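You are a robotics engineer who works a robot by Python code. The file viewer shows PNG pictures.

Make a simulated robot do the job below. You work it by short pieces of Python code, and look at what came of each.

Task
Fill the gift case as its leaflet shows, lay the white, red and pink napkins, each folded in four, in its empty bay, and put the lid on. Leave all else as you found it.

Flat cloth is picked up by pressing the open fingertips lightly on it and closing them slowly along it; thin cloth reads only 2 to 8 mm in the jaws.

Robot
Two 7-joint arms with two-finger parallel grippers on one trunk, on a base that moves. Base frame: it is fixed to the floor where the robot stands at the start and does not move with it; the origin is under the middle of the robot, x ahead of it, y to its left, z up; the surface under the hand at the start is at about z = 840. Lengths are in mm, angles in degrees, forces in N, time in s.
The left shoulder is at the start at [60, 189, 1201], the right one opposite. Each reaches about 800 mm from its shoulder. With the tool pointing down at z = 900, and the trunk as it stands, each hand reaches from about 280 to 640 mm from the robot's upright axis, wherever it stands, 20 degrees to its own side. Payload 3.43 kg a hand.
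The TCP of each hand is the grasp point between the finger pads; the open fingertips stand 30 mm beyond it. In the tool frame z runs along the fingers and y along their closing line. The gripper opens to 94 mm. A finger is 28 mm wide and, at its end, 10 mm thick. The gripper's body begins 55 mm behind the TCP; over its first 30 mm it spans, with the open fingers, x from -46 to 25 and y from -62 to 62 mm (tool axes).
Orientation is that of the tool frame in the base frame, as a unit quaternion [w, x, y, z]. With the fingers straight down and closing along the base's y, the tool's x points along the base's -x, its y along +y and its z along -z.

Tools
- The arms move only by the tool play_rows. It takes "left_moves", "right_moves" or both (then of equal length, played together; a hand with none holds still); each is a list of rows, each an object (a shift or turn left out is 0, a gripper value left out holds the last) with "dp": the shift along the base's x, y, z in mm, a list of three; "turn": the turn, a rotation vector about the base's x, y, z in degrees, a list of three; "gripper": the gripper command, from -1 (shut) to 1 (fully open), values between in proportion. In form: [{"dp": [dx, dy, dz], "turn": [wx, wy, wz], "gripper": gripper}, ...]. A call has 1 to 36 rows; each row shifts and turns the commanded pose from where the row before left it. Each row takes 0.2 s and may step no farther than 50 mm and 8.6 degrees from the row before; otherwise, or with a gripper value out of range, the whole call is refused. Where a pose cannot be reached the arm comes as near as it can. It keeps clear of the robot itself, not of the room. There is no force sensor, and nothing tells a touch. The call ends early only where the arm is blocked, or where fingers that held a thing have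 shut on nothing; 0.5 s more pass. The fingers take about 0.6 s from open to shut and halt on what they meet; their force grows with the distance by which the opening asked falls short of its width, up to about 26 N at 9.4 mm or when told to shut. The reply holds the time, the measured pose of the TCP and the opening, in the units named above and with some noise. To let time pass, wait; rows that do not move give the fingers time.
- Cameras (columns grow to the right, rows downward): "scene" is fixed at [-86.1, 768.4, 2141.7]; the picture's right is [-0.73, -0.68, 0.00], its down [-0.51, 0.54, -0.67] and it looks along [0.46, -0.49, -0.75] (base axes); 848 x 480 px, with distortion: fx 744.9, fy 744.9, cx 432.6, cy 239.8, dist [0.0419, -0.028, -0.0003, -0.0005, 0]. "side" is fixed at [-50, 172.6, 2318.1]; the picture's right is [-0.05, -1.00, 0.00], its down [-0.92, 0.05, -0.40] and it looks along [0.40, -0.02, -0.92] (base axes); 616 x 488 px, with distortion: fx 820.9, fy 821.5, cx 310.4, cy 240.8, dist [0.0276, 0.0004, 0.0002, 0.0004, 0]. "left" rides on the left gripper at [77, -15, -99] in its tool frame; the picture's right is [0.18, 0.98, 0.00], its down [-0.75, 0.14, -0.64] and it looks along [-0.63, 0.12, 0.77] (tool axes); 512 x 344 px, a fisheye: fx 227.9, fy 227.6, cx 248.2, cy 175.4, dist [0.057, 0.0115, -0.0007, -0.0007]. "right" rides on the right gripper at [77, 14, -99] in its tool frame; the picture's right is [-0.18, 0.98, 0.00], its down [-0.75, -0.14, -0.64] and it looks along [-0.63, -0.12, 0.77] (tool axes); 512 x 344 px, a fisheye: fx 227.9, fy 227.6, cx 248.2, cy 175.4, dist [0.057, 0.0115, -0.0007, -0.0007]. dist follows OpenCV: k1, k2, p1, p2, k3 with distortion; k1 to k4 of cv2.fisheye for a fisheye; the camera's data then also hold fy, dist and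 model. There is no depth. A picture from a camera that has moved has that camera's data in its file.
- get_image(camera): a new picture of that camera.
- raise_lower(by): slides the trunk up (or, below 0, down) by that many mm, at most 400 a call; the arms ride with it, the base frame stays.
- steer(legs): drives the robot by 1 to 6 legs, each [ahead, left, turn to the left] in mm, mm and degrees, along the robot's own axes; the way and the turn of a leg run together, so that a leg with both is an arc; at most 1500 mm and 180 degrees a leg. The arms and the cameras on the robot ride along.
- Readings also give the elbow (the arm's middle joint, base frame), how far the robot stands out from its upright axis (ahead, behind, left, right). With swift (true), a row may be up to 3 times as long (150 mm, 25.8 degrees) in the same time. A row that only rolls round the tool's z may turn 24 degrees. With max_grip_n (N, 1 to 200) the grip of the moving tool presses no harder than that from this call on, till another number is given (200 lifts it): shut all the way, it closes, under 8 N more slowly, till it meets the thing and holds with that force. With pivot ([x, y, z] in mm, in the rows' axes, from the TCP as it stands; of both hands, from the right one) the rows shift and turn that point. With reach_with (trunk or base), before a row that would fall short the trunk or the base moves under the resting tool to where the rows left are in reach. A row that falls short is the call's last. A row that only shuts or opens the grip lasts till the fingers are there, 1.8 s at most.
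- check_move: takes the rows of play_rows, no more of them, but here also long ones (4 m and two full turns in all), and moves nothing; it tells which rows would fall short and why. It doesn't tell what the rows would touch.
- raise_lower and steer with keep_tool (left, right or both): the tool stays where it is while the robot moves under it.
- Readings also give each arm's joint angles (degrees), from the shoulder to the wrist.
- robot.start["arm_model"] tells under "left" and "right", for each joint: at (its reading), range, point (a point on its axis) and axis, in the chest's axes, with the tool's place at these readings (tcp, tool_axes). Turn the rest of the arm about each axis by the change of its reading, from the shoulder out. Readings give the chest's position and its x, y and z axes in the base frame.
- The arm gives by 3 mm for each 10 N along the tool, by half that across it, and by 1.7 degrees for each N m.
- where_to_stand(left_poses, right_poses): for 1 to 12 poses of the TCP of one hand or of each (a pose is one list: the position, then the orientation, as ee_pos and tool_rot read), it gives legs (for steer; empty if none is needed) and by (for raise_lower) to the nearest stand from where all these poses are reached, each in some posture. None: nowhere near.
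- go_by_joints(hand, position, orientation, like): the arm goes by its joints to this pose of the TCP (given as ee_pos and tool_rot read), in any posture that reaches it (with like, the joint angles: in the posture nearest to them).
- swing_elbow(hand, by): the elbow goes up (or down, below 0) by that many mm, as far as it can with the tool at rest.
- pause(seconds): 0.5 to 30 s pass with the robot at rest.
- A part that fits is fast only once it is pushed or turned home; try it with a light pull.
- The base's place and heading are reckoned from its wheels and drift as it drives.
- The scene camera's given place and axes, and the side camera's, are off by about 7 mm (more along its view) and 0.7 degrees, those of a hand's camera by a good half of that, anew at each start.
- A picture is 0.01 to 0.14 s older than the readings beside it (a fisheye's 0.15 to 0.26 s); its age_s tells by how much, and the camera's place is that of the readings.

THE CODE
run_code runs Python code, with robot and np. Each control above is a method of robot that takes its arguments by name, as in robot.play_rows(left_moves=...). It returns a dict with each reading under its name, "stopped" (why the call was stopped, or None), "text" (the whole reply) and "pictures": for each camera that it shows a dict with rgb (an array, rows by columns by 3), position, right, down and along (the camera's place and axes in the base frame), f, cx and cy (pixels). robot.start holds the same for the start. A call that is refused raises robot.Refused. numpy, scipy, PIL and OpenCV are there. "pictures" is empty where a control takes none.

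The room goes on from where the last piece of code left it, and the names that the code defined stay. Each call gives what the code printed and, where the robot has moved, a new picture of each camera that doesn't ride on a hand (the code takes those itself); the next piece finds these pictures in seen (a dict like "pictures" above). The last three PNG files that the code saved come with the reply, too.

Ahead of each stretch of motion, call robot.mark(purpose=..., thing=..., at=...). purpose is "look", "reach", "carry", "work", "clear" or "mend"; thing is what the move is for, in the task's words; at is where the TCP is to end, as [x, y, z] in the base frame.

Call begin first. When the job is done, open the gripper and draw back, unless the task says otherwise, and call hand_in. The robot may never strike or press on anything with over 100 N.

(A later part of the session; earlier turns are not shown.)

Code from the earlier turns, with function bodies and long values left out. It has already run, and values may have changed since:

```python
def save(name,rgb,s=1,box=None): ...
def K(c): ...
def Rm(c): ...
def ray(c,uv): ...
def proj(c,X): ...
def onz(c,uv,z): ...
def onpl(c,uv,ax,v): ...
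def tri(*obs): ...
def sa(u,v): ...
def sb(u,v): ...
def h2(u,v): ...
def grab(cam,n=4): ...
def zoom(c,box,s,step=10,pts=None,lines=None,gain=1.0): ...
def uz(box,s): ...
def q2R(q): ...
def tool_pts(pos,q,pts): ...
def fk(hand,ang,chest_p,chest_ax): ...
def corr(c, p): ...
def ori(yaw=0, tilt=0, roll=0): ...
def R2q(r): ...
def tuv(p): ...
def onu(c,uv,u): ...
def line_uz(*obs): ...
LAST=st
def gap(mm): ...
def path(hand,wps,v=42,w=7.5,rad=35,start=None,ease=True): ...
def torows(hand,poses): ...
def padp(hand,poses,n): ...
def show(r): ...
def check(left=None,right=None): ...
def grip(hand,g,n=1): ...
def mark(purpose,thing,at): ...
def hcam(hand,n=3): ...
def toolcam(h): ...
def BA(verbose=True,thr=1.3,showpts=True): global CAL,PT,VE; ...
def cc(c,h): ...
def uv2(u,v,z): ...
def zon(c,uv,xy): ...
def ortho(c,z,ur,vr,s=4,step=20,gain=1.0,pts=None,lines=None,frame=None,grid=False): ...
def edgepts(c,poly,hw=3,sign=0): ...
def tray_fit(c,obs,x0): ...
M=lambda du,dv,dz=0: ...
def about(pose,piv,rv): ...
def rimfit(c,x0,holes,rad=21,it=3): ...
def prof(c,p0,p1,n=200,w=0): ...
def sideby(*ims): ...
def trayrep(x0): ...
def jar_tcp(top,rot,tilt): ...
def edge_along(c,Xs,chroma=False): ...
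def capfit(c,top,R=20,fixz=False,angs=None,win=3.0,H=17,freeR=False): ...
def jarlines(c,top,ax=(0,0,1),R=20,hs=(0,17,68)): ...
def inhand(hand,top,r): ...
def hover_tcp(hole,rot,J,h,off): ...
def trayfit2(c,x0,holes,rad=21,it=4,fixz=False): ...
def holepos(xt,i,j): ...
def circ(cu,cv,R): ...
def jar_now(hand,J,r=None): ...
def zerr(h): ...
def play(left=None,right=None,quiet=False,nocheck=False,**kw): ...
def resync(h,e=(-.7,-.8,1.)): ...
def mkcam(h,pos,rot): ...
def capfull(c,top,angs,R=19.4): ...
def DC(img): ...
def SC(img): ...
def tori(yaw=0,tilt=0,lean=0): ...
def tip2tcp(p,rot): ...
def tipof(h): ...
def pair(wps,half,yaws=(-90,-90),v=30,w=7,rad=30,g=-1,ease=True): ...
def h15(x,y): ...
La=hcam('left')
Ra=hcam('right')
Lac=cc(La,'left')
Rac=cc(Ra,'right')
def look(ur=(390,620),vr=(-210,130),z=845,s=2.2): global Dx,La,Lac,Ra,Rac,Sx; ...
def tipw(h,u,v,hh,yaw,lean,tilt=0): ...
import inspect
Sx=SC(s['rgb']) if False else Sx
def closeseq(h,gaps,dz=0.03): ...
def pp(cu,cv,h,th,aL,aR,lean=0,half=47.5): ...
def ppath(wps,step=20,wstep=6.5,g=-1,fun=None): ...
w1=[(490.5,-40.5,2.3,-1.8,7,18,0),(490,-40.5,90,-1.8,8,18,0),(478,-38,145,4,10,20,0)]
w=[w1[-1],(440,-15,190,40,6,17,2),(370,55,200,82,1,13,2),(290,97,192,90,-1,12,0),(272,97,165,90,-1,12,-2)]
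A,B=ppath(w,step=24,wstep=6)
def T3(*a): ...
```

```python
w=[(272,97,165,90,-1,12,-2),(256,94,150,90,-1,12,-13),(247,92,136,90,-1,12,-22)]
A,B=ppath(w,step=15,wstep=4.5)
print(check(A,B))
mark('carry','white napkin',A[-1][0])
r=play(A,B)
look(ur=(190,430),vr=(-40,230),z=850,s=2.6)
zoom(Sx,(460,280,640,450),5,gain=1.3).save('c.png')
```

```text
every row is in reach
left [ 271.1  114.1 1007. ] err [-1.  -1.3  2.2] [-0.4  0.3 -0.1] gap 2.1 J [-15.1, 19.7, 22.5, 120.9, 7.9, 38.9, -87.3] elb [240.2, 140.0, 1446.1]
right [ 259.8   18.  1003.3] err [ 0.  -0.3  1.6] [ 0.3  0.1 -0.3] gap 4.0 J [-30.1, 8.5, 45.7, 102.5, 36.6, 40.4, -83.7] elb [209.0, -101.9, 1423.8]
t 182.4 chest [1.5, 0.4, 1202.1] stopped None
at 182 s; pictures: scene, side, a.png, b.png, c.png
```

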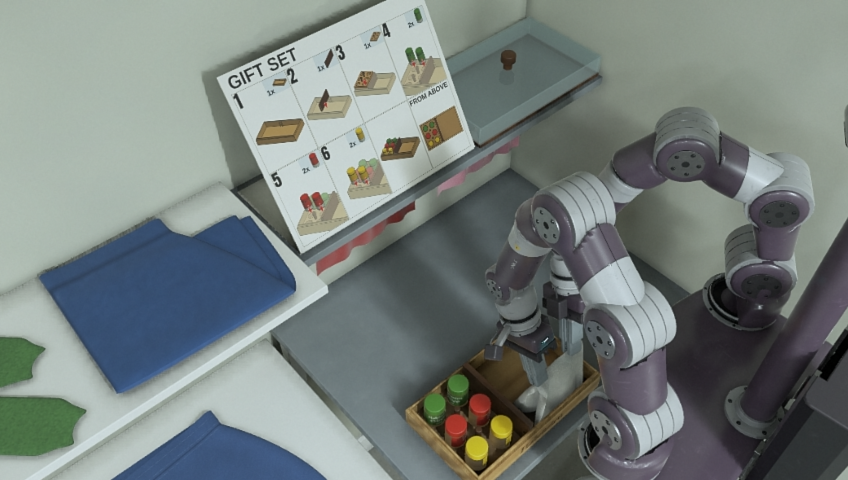

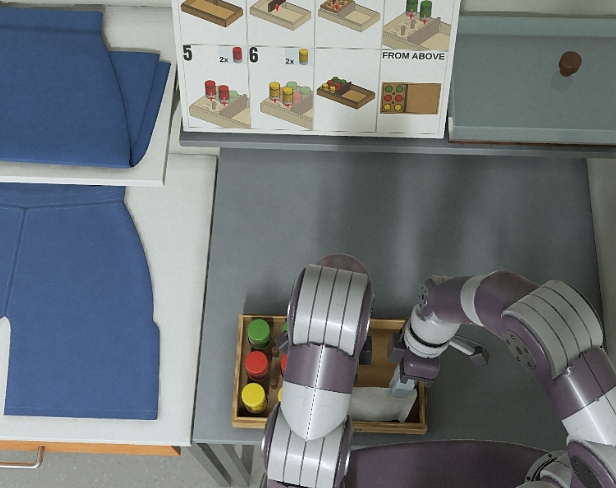

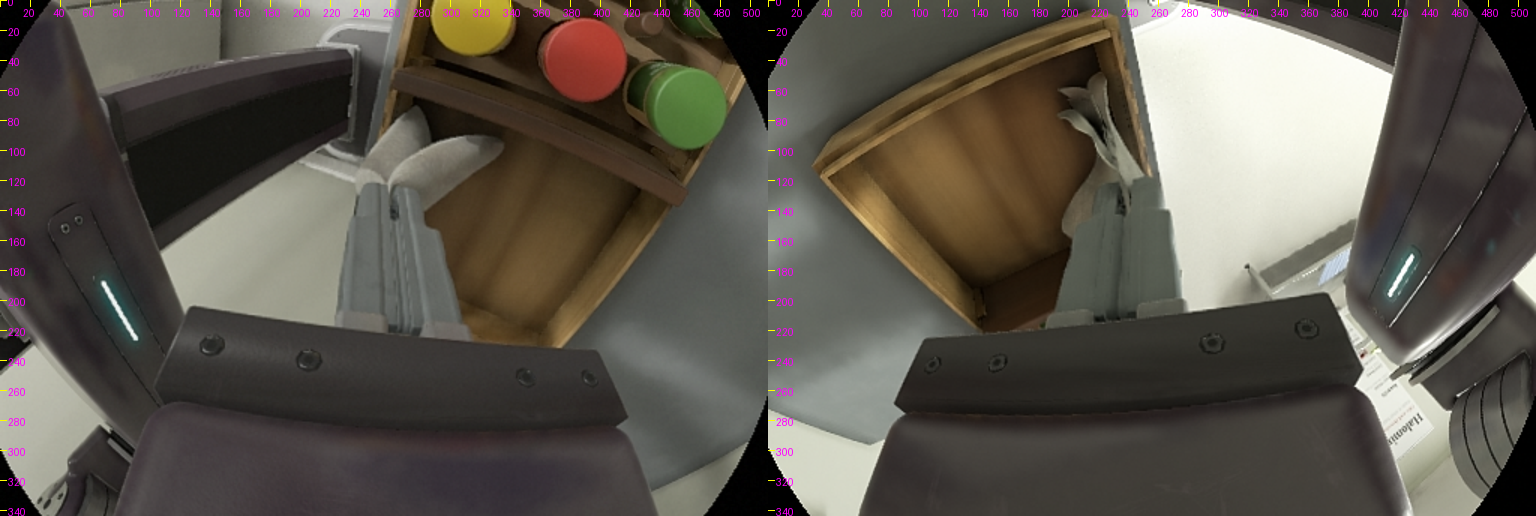

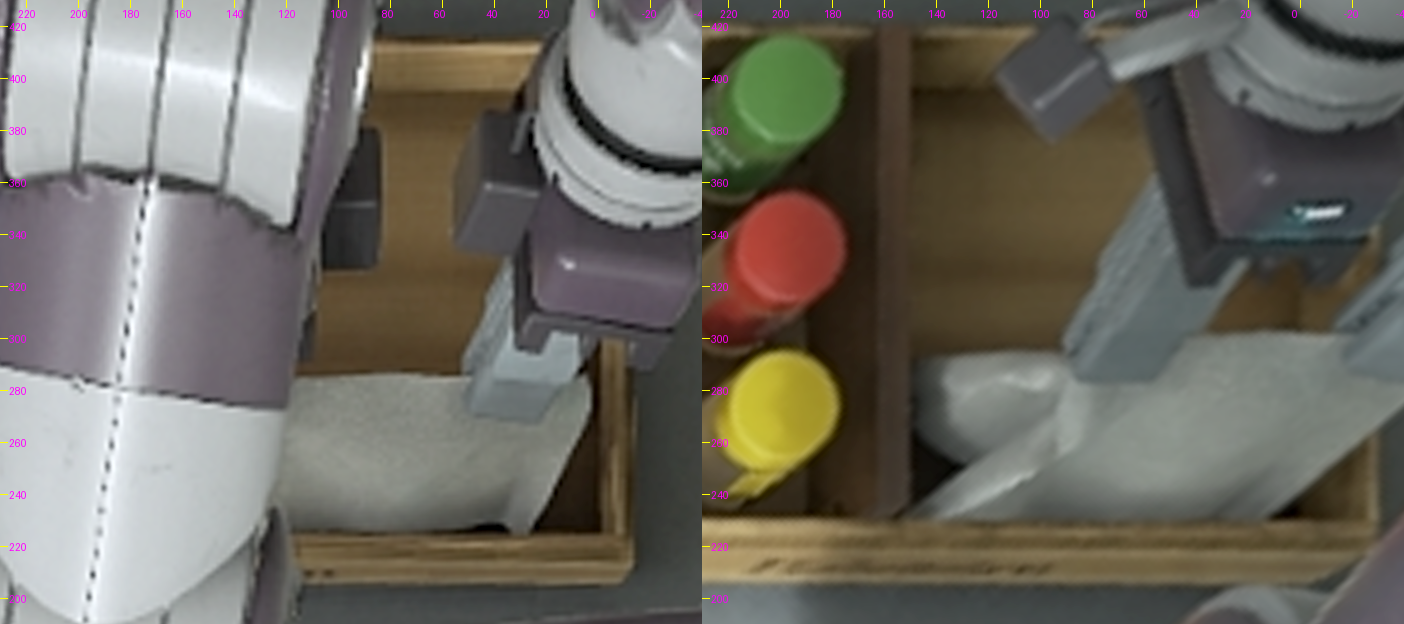

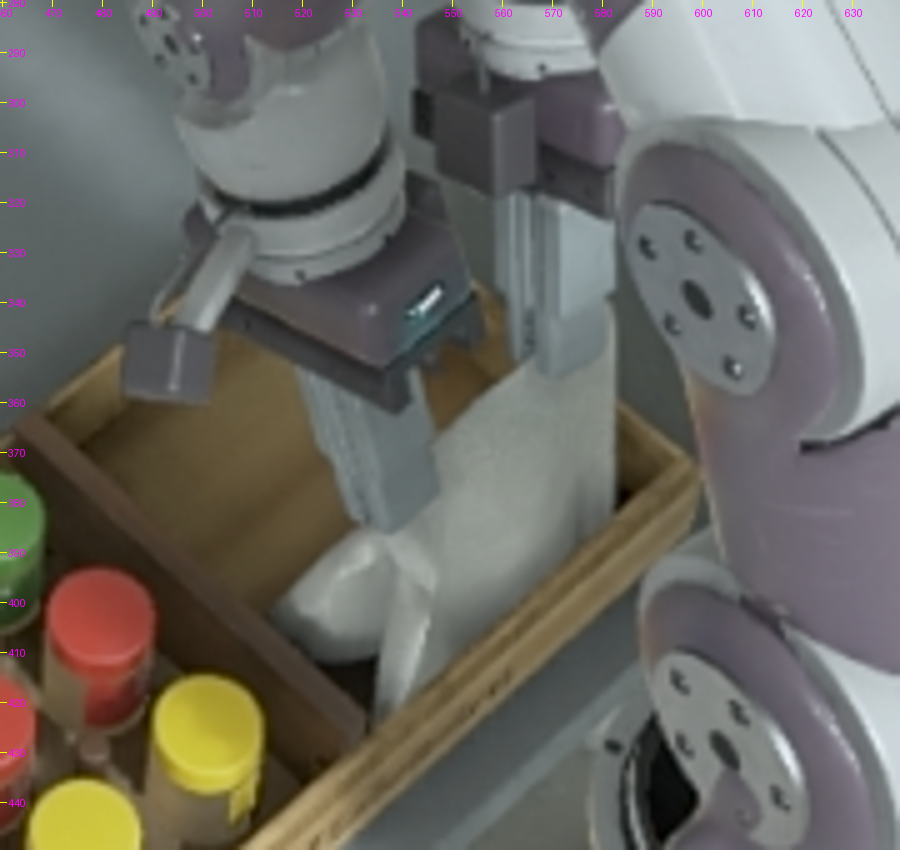

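```python
w=[(247,92,136,90,-1,12,-22),(234,92,130,90,-1,12,-25),(238,92,121,90,-1,12,-26),(270,92,113,90,-1,12,-27),(305,92,90,90,-1,12,-27)]
A,B=ppath(w,step=12,wstep=4.5)
print(check(A,B))
mark('carry','white napkin',A[-1][0])
r=play(A,B)
look(ur=(190,430),vr=(-40,230),z=850,s=2.6)
zoom(Sx,(460,280,640,450),5,gain=1.3).save('c.png')
```

```text
every row is in reach
left [331.  108.6 960.3] err [-1.2 -1.2  2.6] [-0.2  0.2 -0.1] gap 2.1 J [-13.2, 37.0, 20.2, 102.9, 6.5, 46.9, -87.5] elb [300.9, 132.0, 1386.1]
right [319.7  12.2 955.7] err [-0.2 -0.6  1.1] [ 0.3 -0.2 -0.4] gap 4.0 J [-23.4, 26.5, 42.9, 86.2, 32.9, 47.3, -85.6] elb [273.2, -97.1, 1367.9]
t 185.3 chest [1.8, 0.3, 1202.4] stopped None
at 185 s; pictures: scene, side, a.png, b.png, c.png
```

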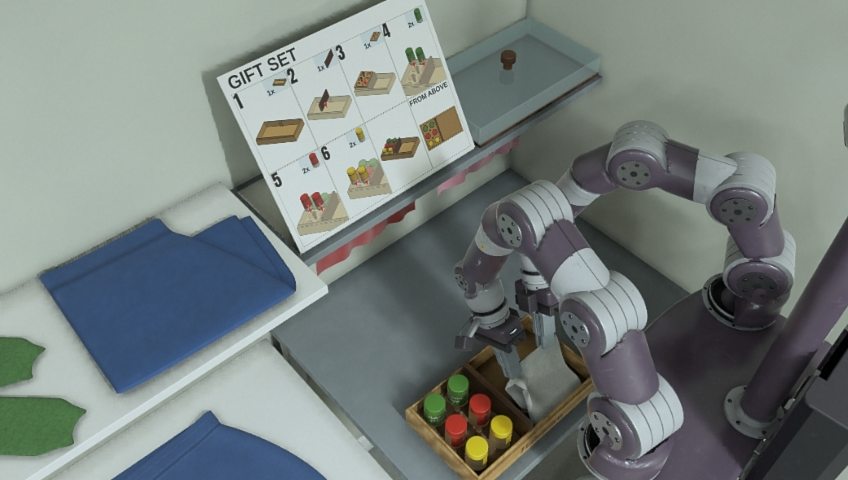

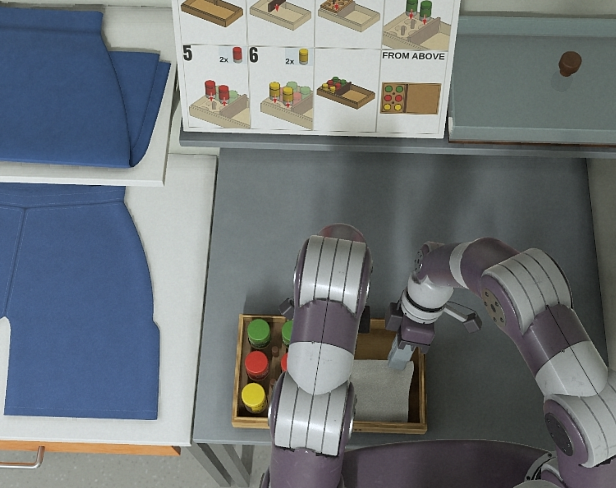

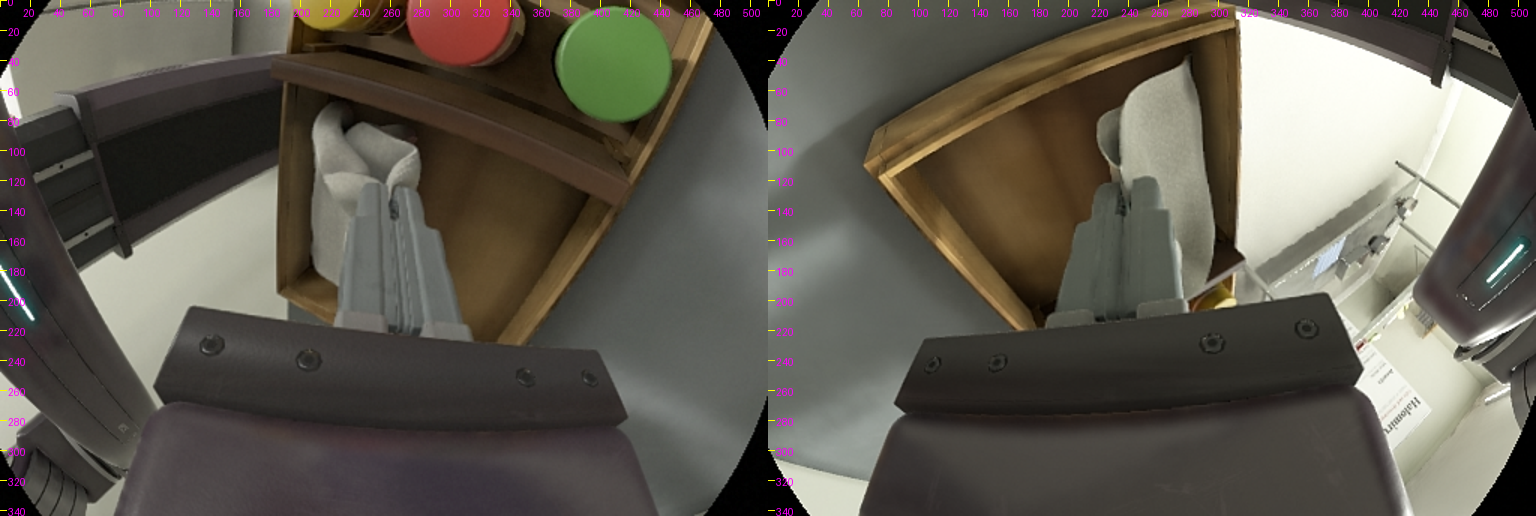

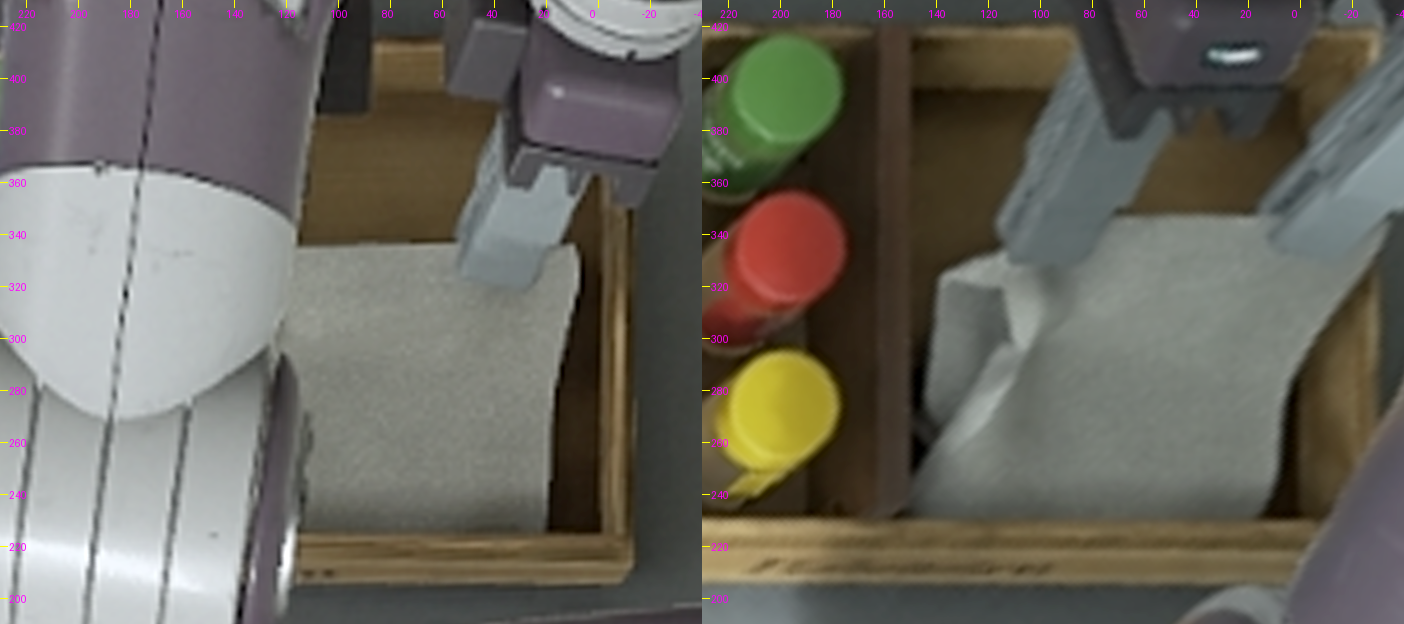

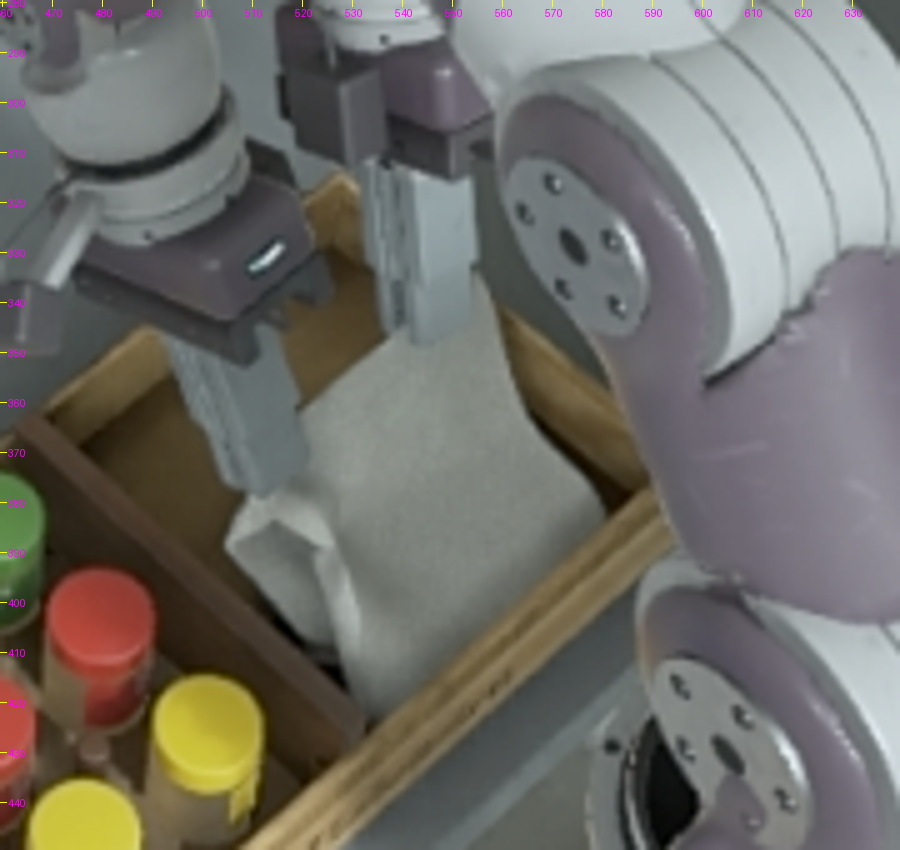

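```python
w=[(305,92,90,90,-1,12,-27),(340,92,60,90,-1,12,-24),(360,92,34,90,-1,12,-19),(362,92,24,90,-1,12,-17)]
A,B=ppath(w,step=13,wstep=4.5)
print(check(A,B))
mark('carry','white napkin',A[-1][0])
r=play(A,B)
look(ur=(190,430),vr=(-40,230),z=850,s=2.6)
zoom(Sx,(460,280,640,450),5,gain=1.3).save('c.png')
```

```text
every row is in reach
left [381.9 104.2 896.1] err [-2.2 -0.8  2.4] [-0.4  0.3 -0.2] gap 2.1 J [-12.7, 46.1, 21.9, 94.2, 6.0, 34.8, -88.1] elb [328.1, 127.9, 1340.0]
right [372.    7.7 892.1] err [ 0.1 -0.2  1.5] [ 0.2  0.1 -0.2] gap 4.0 J [-22.1, 36.8, 44.0, 76.6, 32.3, 36.7, -89.3] elb [298.0, -92.2, 1321.2]
t 187.6 chest [2.2, 0.2, 1202.4] stopped None
at 188 s; pictures: scene, side, a.png, b.png, c.png
```

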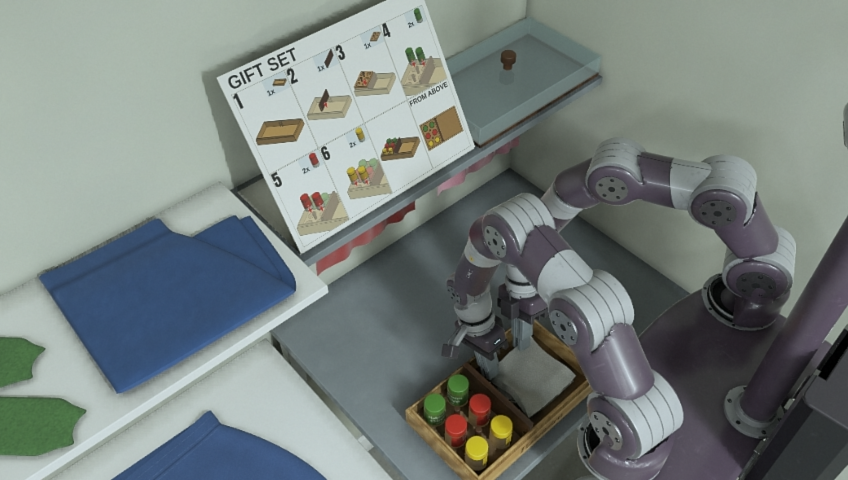

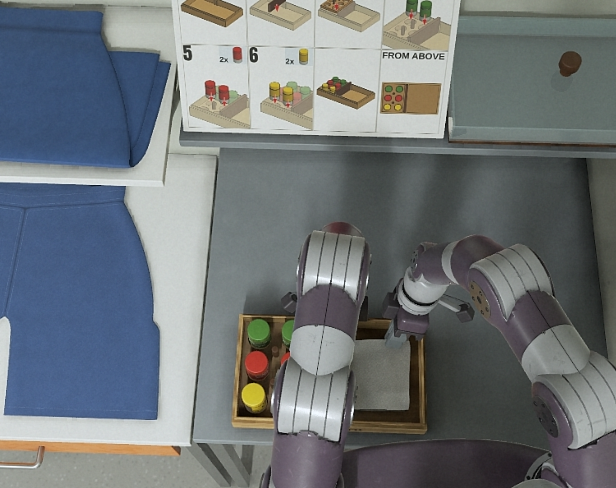

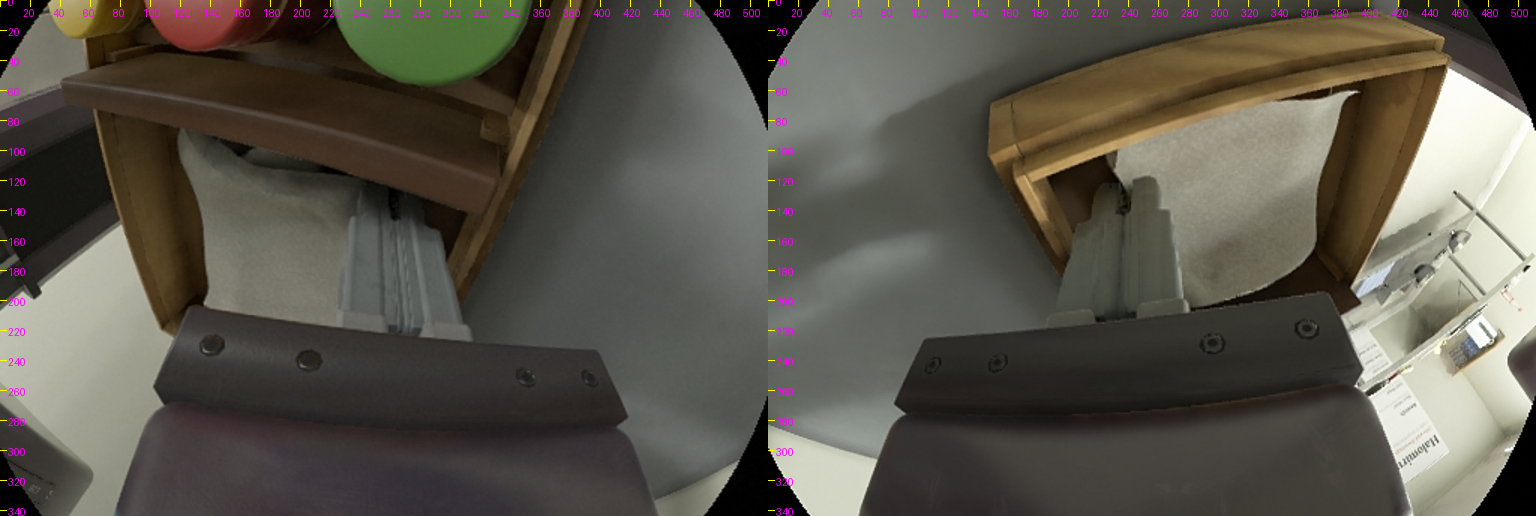

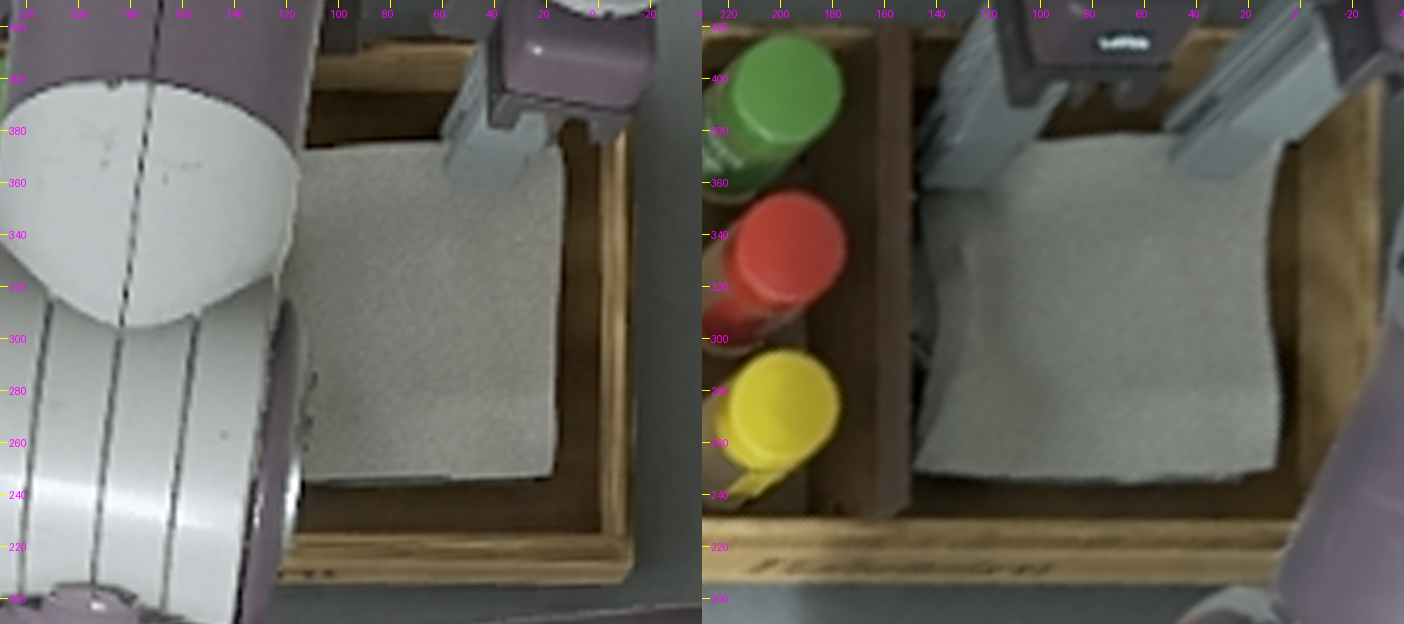

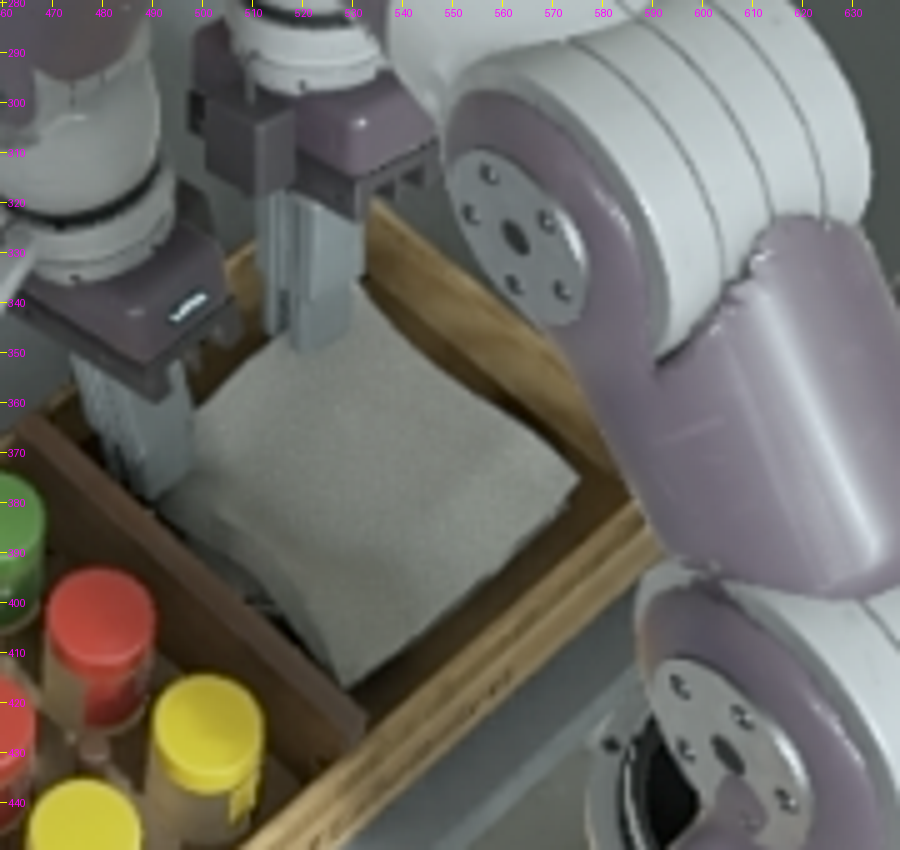

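```python
zoom(La,(90,60,290,200),5,gain=2.0).save('a.png')
am=robot.start['arm_model']
print(am['left'].keys() if isinstance(am['left'],dict) else am['left'])
print(am['left'])
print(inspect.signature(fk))
print(LAST.keys() if isinstance(LAST,dict) else type(LAST))
```

```text
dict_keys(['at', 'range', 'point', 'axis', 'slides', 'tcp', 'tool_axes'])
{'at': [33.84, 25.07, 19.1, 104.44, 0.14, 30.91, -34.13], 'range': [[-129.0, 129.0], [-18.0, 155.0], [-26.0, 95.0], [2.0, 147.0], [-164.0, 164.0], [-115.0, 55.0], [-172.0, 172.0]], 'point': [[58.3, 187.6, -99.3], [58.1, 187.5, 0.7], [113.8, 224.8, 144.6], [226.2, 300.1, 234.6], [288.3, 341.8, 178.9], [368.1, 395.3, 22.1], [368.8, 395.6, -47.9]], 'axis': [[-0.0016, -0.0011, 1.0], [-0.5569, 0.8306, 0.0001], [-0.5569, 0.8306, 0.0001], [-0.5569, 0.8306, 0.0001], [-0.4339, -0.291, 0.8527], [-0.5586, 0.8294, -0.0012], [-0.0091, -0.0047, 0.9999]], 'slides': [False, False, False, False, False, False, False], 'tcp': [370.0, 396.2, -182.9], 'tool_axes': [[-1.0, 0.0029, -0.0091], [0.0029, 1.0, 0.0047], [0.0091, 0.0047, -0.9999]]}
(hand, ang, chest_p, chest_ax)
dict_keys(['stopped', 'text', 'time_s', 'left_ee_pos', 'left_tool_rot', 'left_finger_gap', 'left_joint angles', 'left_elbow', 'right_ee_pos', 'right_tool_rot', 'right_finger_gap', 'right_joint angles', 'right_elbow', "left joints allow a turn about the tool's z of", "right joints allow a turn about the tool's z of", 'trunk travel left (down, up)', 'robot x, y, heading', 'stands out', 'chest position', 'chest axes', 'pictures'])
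at 188 s; pictures: a.png
```

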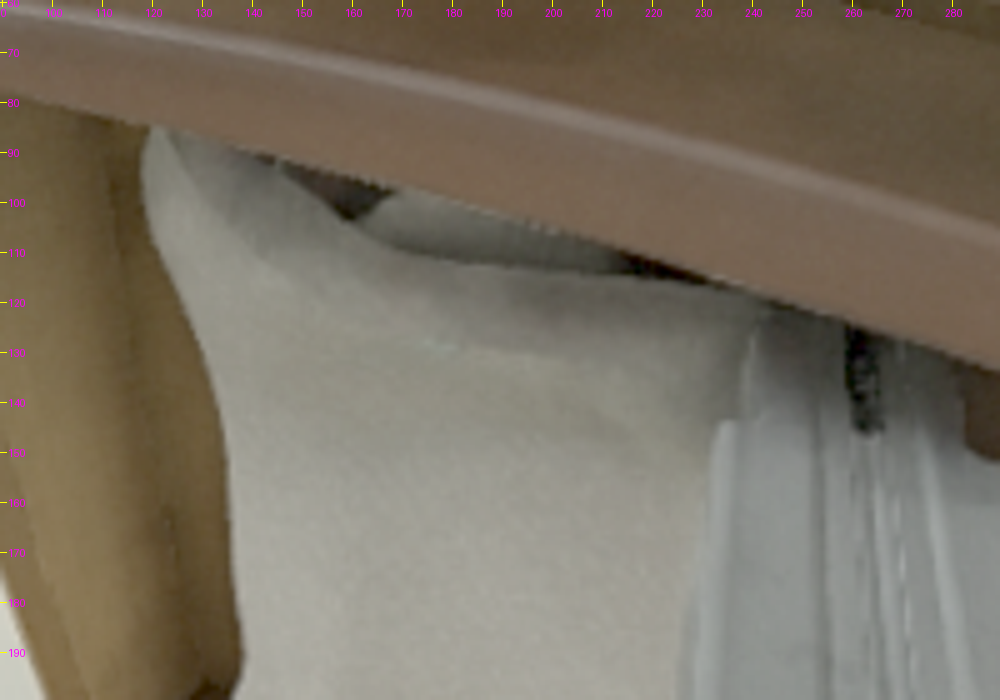

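```python
for q in ((160,104),(168,97),(215,112),(120,86),(118,95)):
    print(q,[tuv(onz(Lac,q,z)).round(0) for z in (850,860,870)])
Sx8=SC(grab('scene',8)) if False else Sx
try:
    s=grab('scene',8); Sx8=SC(s)
except Exception as e: print(e)
zoom(Sx8,(480,365,545,425),14,gain=2.2).save('a.png')
l8=grab('left',8)
zoom(l8,(100,70,250,150),7,gain=2.6).save('b.png')
for q in ((513,401),(510,399),(528,416)):
    print(q,[tuv(onz(Sx,q,z)).round(0) for z in (850,860,870)])
```

```text
(160, 104) [array([275., 135., 850.]), array([283., 141., 860.]), array([290., 147., 870.])]
(168, 97) [array([283., 143., 850.]), array([290., 148., 860.]), array([297., 154., 870.])]
(215, 112) [array([324., 141., 850.]), array([328., 147., 860.]), array([332., 152., 870.])]
(120, 86) [array([232., 143., 850.]), array([242., 148., 860.]), array([253., 153., 870.])]
(118, 95) [array([228., 133., 850.]), array([239., 139., 860.]), array([249., 145., 870.])]
(513, 401) [array([289., 153., 850.]), array([286., 158., 860.]), array([282., 162., 870.])]
(510, 399) [array([296., 154., 850.]), array([293., 159., 860.]), array([289., 164., 870.])]
(528, 416) [array([248., 155., 850.]), array([245., 159., 860.]), array([242., 164., 870.])]
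at 188 s; pictures: a.png, b.png
```

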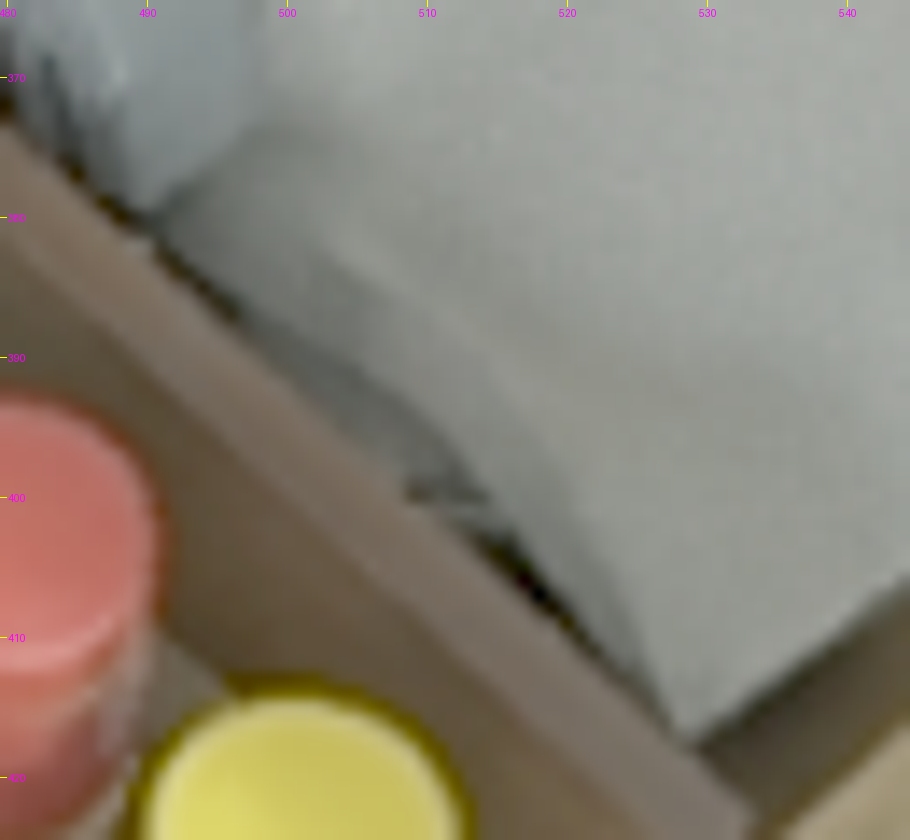

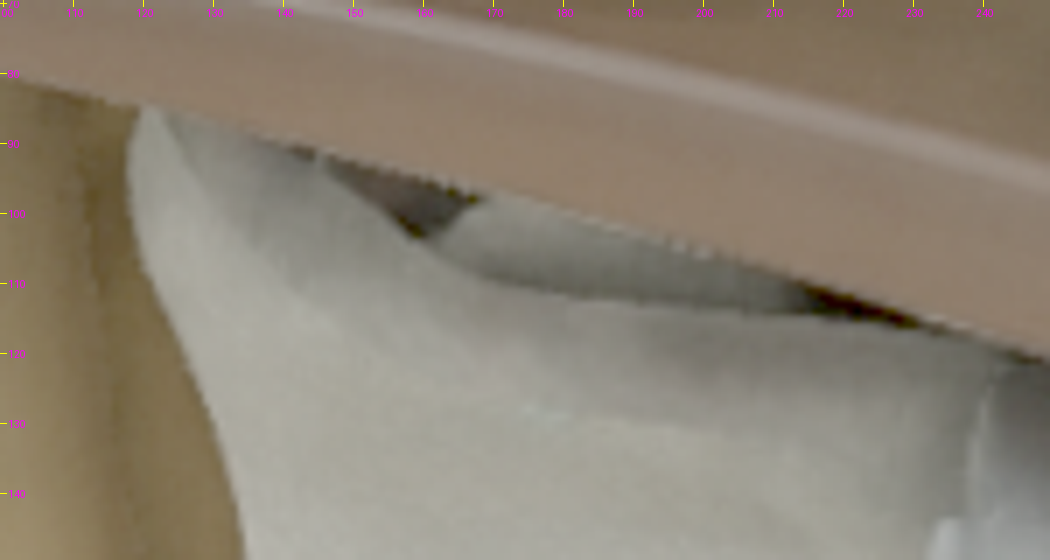

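```python
w=[(362,92,24,90,-1,12,-17),(372,92,75,90,-1,12,-13),(398,92,150,90,-1,12,-6),(428,92,186,90,-1,12,0),(448,92,172,90,-1,12,5),(446,92,152,90,-1,12,8)]
w_in=[w[-1],(405,92,138,90,-1,12,12),(348,92,100,90,-1,12,12),(300,92,66,90,-1,12,10),(274,92,48,90,-1,12,7),(256,92,25,90,-1,12,4)]
A,B=ppath(w+w_in[1:],step=30); print(len(A),check(A,B))
A,B=ppath(w,step=20)
mark('mend','white napkin',A[-1][0])
r=play(A,B)
look(ur=(290,530),vr=(-40,230),z=870,s=2.6)
zoom(Sx,(420,230,600,400),5,gain=1.3).save('c.png')
```

```text
18 every row is in reach
left [ 452.8   97.6 1024.6] err [-2.1 -0.8  1.9] [-0.6  0.3 -0.1] gap 1.9 J [-12.9, 24.0, 19.6, 104.0, 1.1, 24.5, -83.5] elb [254.1, 144.0, 1438.9]
right [ 443.9    1.4 1020.7] err [1.  0.  1.1] [ 0.3  0.1 -0.1] gap 4.0 J [-23.0, 15.1, 40.5, 87.9, 17.2, 24.6, -77.4] elb [237.1, -114.0, 1417.1]
t 190.9 chest [1.9, 0.3, 1202.4] stopped None
at 192 s; pictures: scene, side, a.png, b.png, c.png
```

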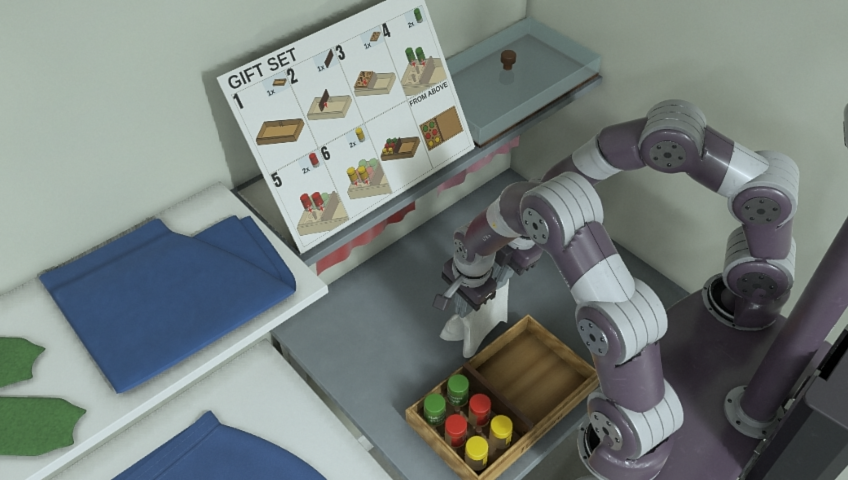

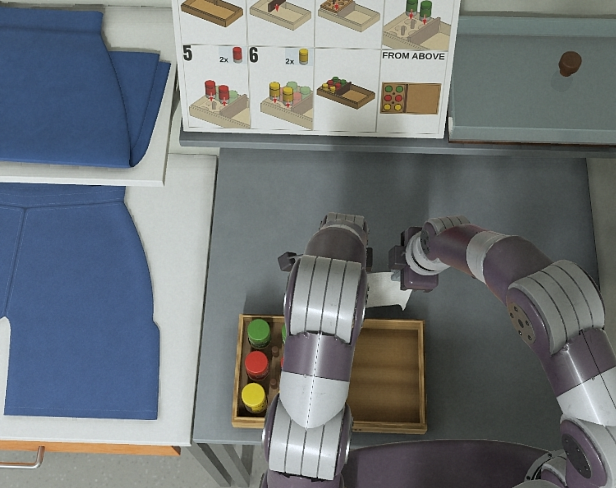

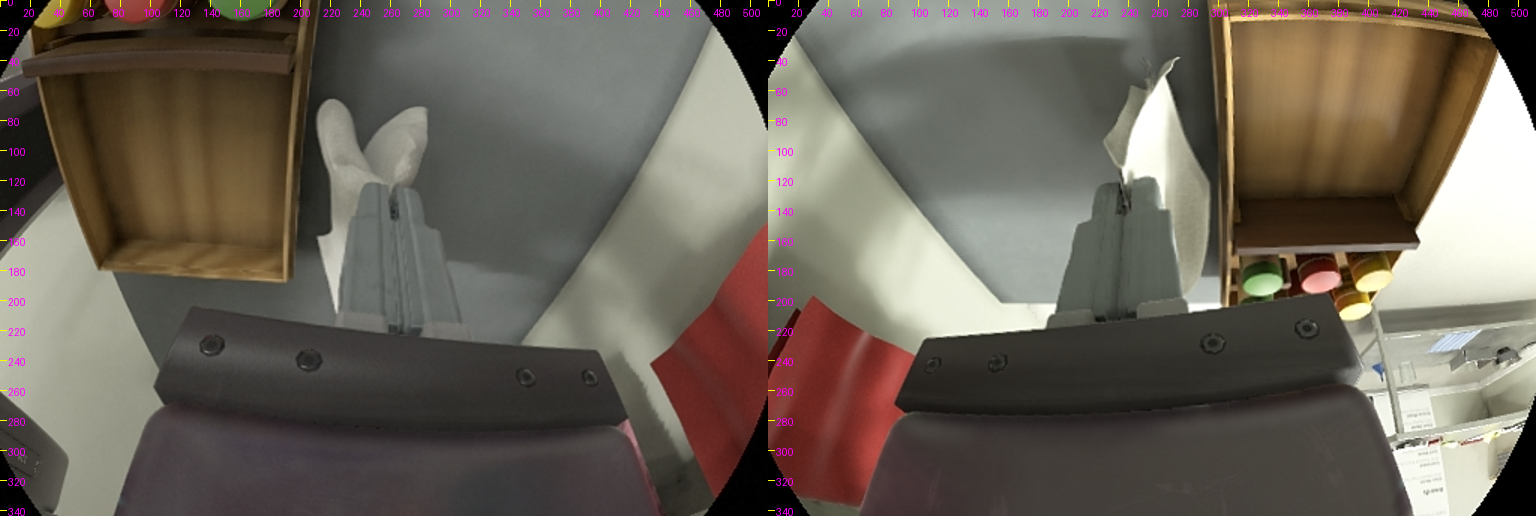

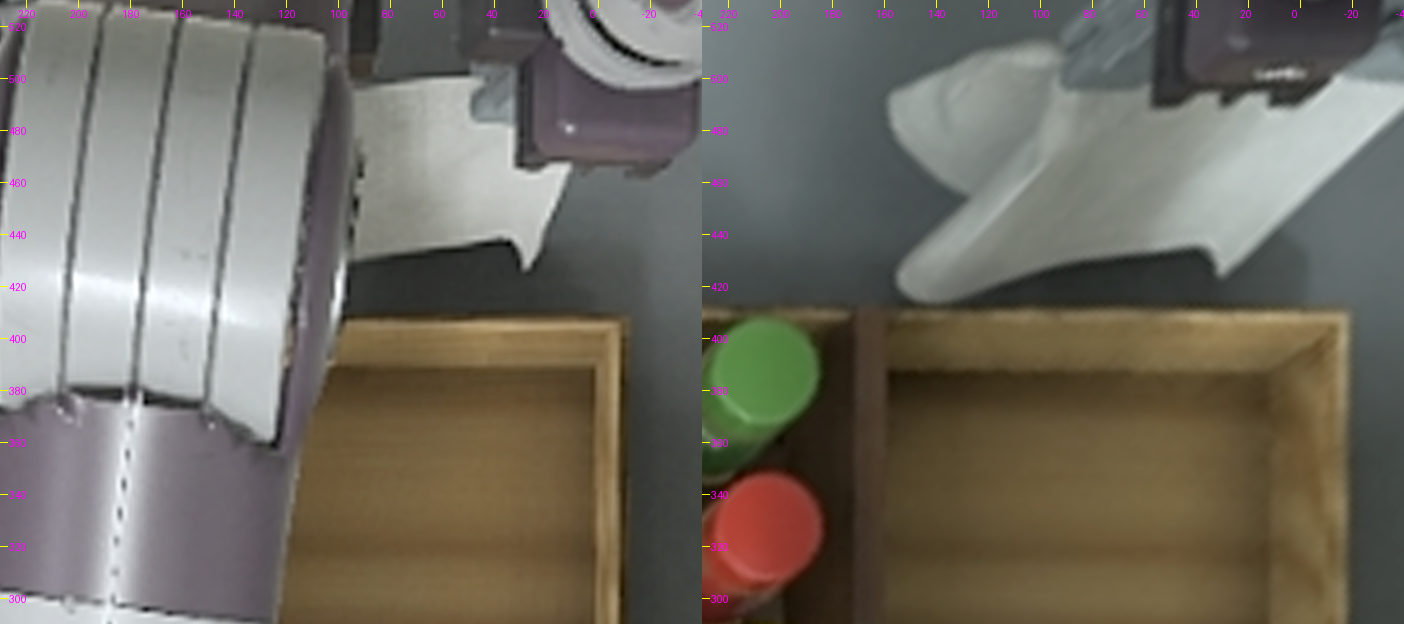

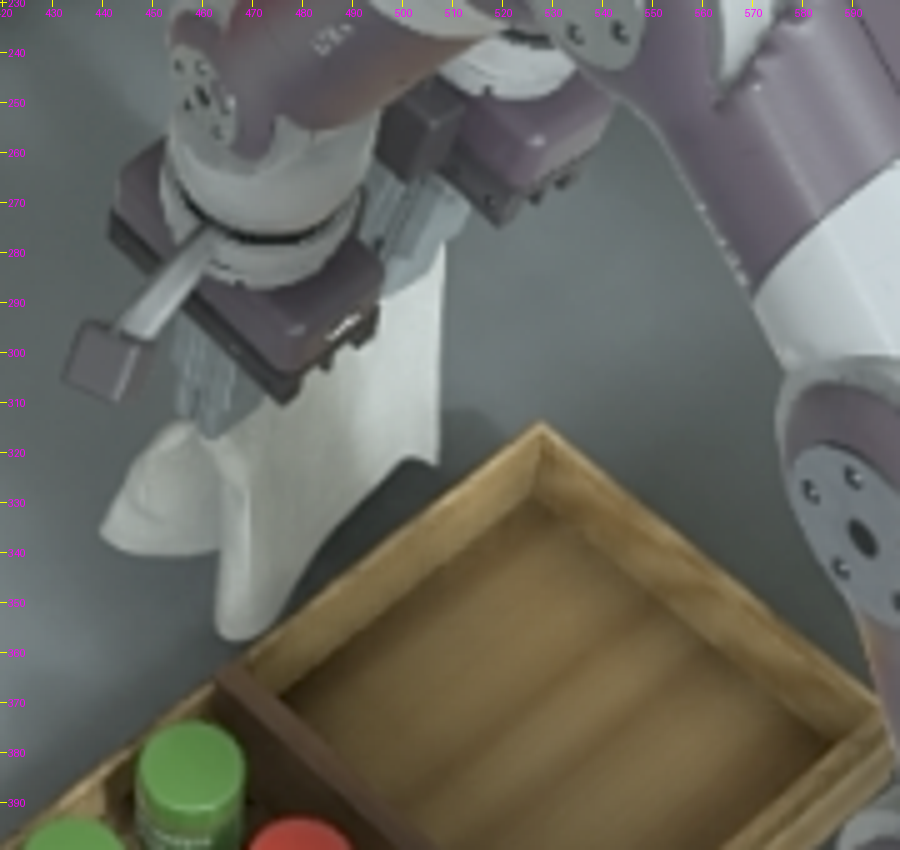

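```python
A,B=ppath(w_in[:5],step=17)
mark('carry','white napkin',A[-1][0])
r=play(A,B)
look(ur=(190,430),vr=(-40,230),z=860,s=2.6)
zoom(Sx,(460,280,640,450),5,gain=1.3).save('c.png')
```

```text
left [281.8 112.6 920.8] err [-2.3 -1.7  2. ] [-0.5  0.4 -0.2] gap 1.9 J [-19.1, -6.5, 74.0, 105.4, -24.5, 0.3, -51.8] elb [193.9, 142.0, 1389.0]
right [270.8  16.2 916.5] err [-1.4 -1.   0.9] [ 0.3 -0.  -0.3] gap 4.0 J [-42.0, -12.2, 88.1, 86.1, 37.3, 5.3, -79.9] elb [156.0, -103.1, 1363.1]
t 195.8 chest [0.7, 0.1, 1202.2] stopped None
at 196 s; pictures: scene, side, a.png, b.png, c.png
```

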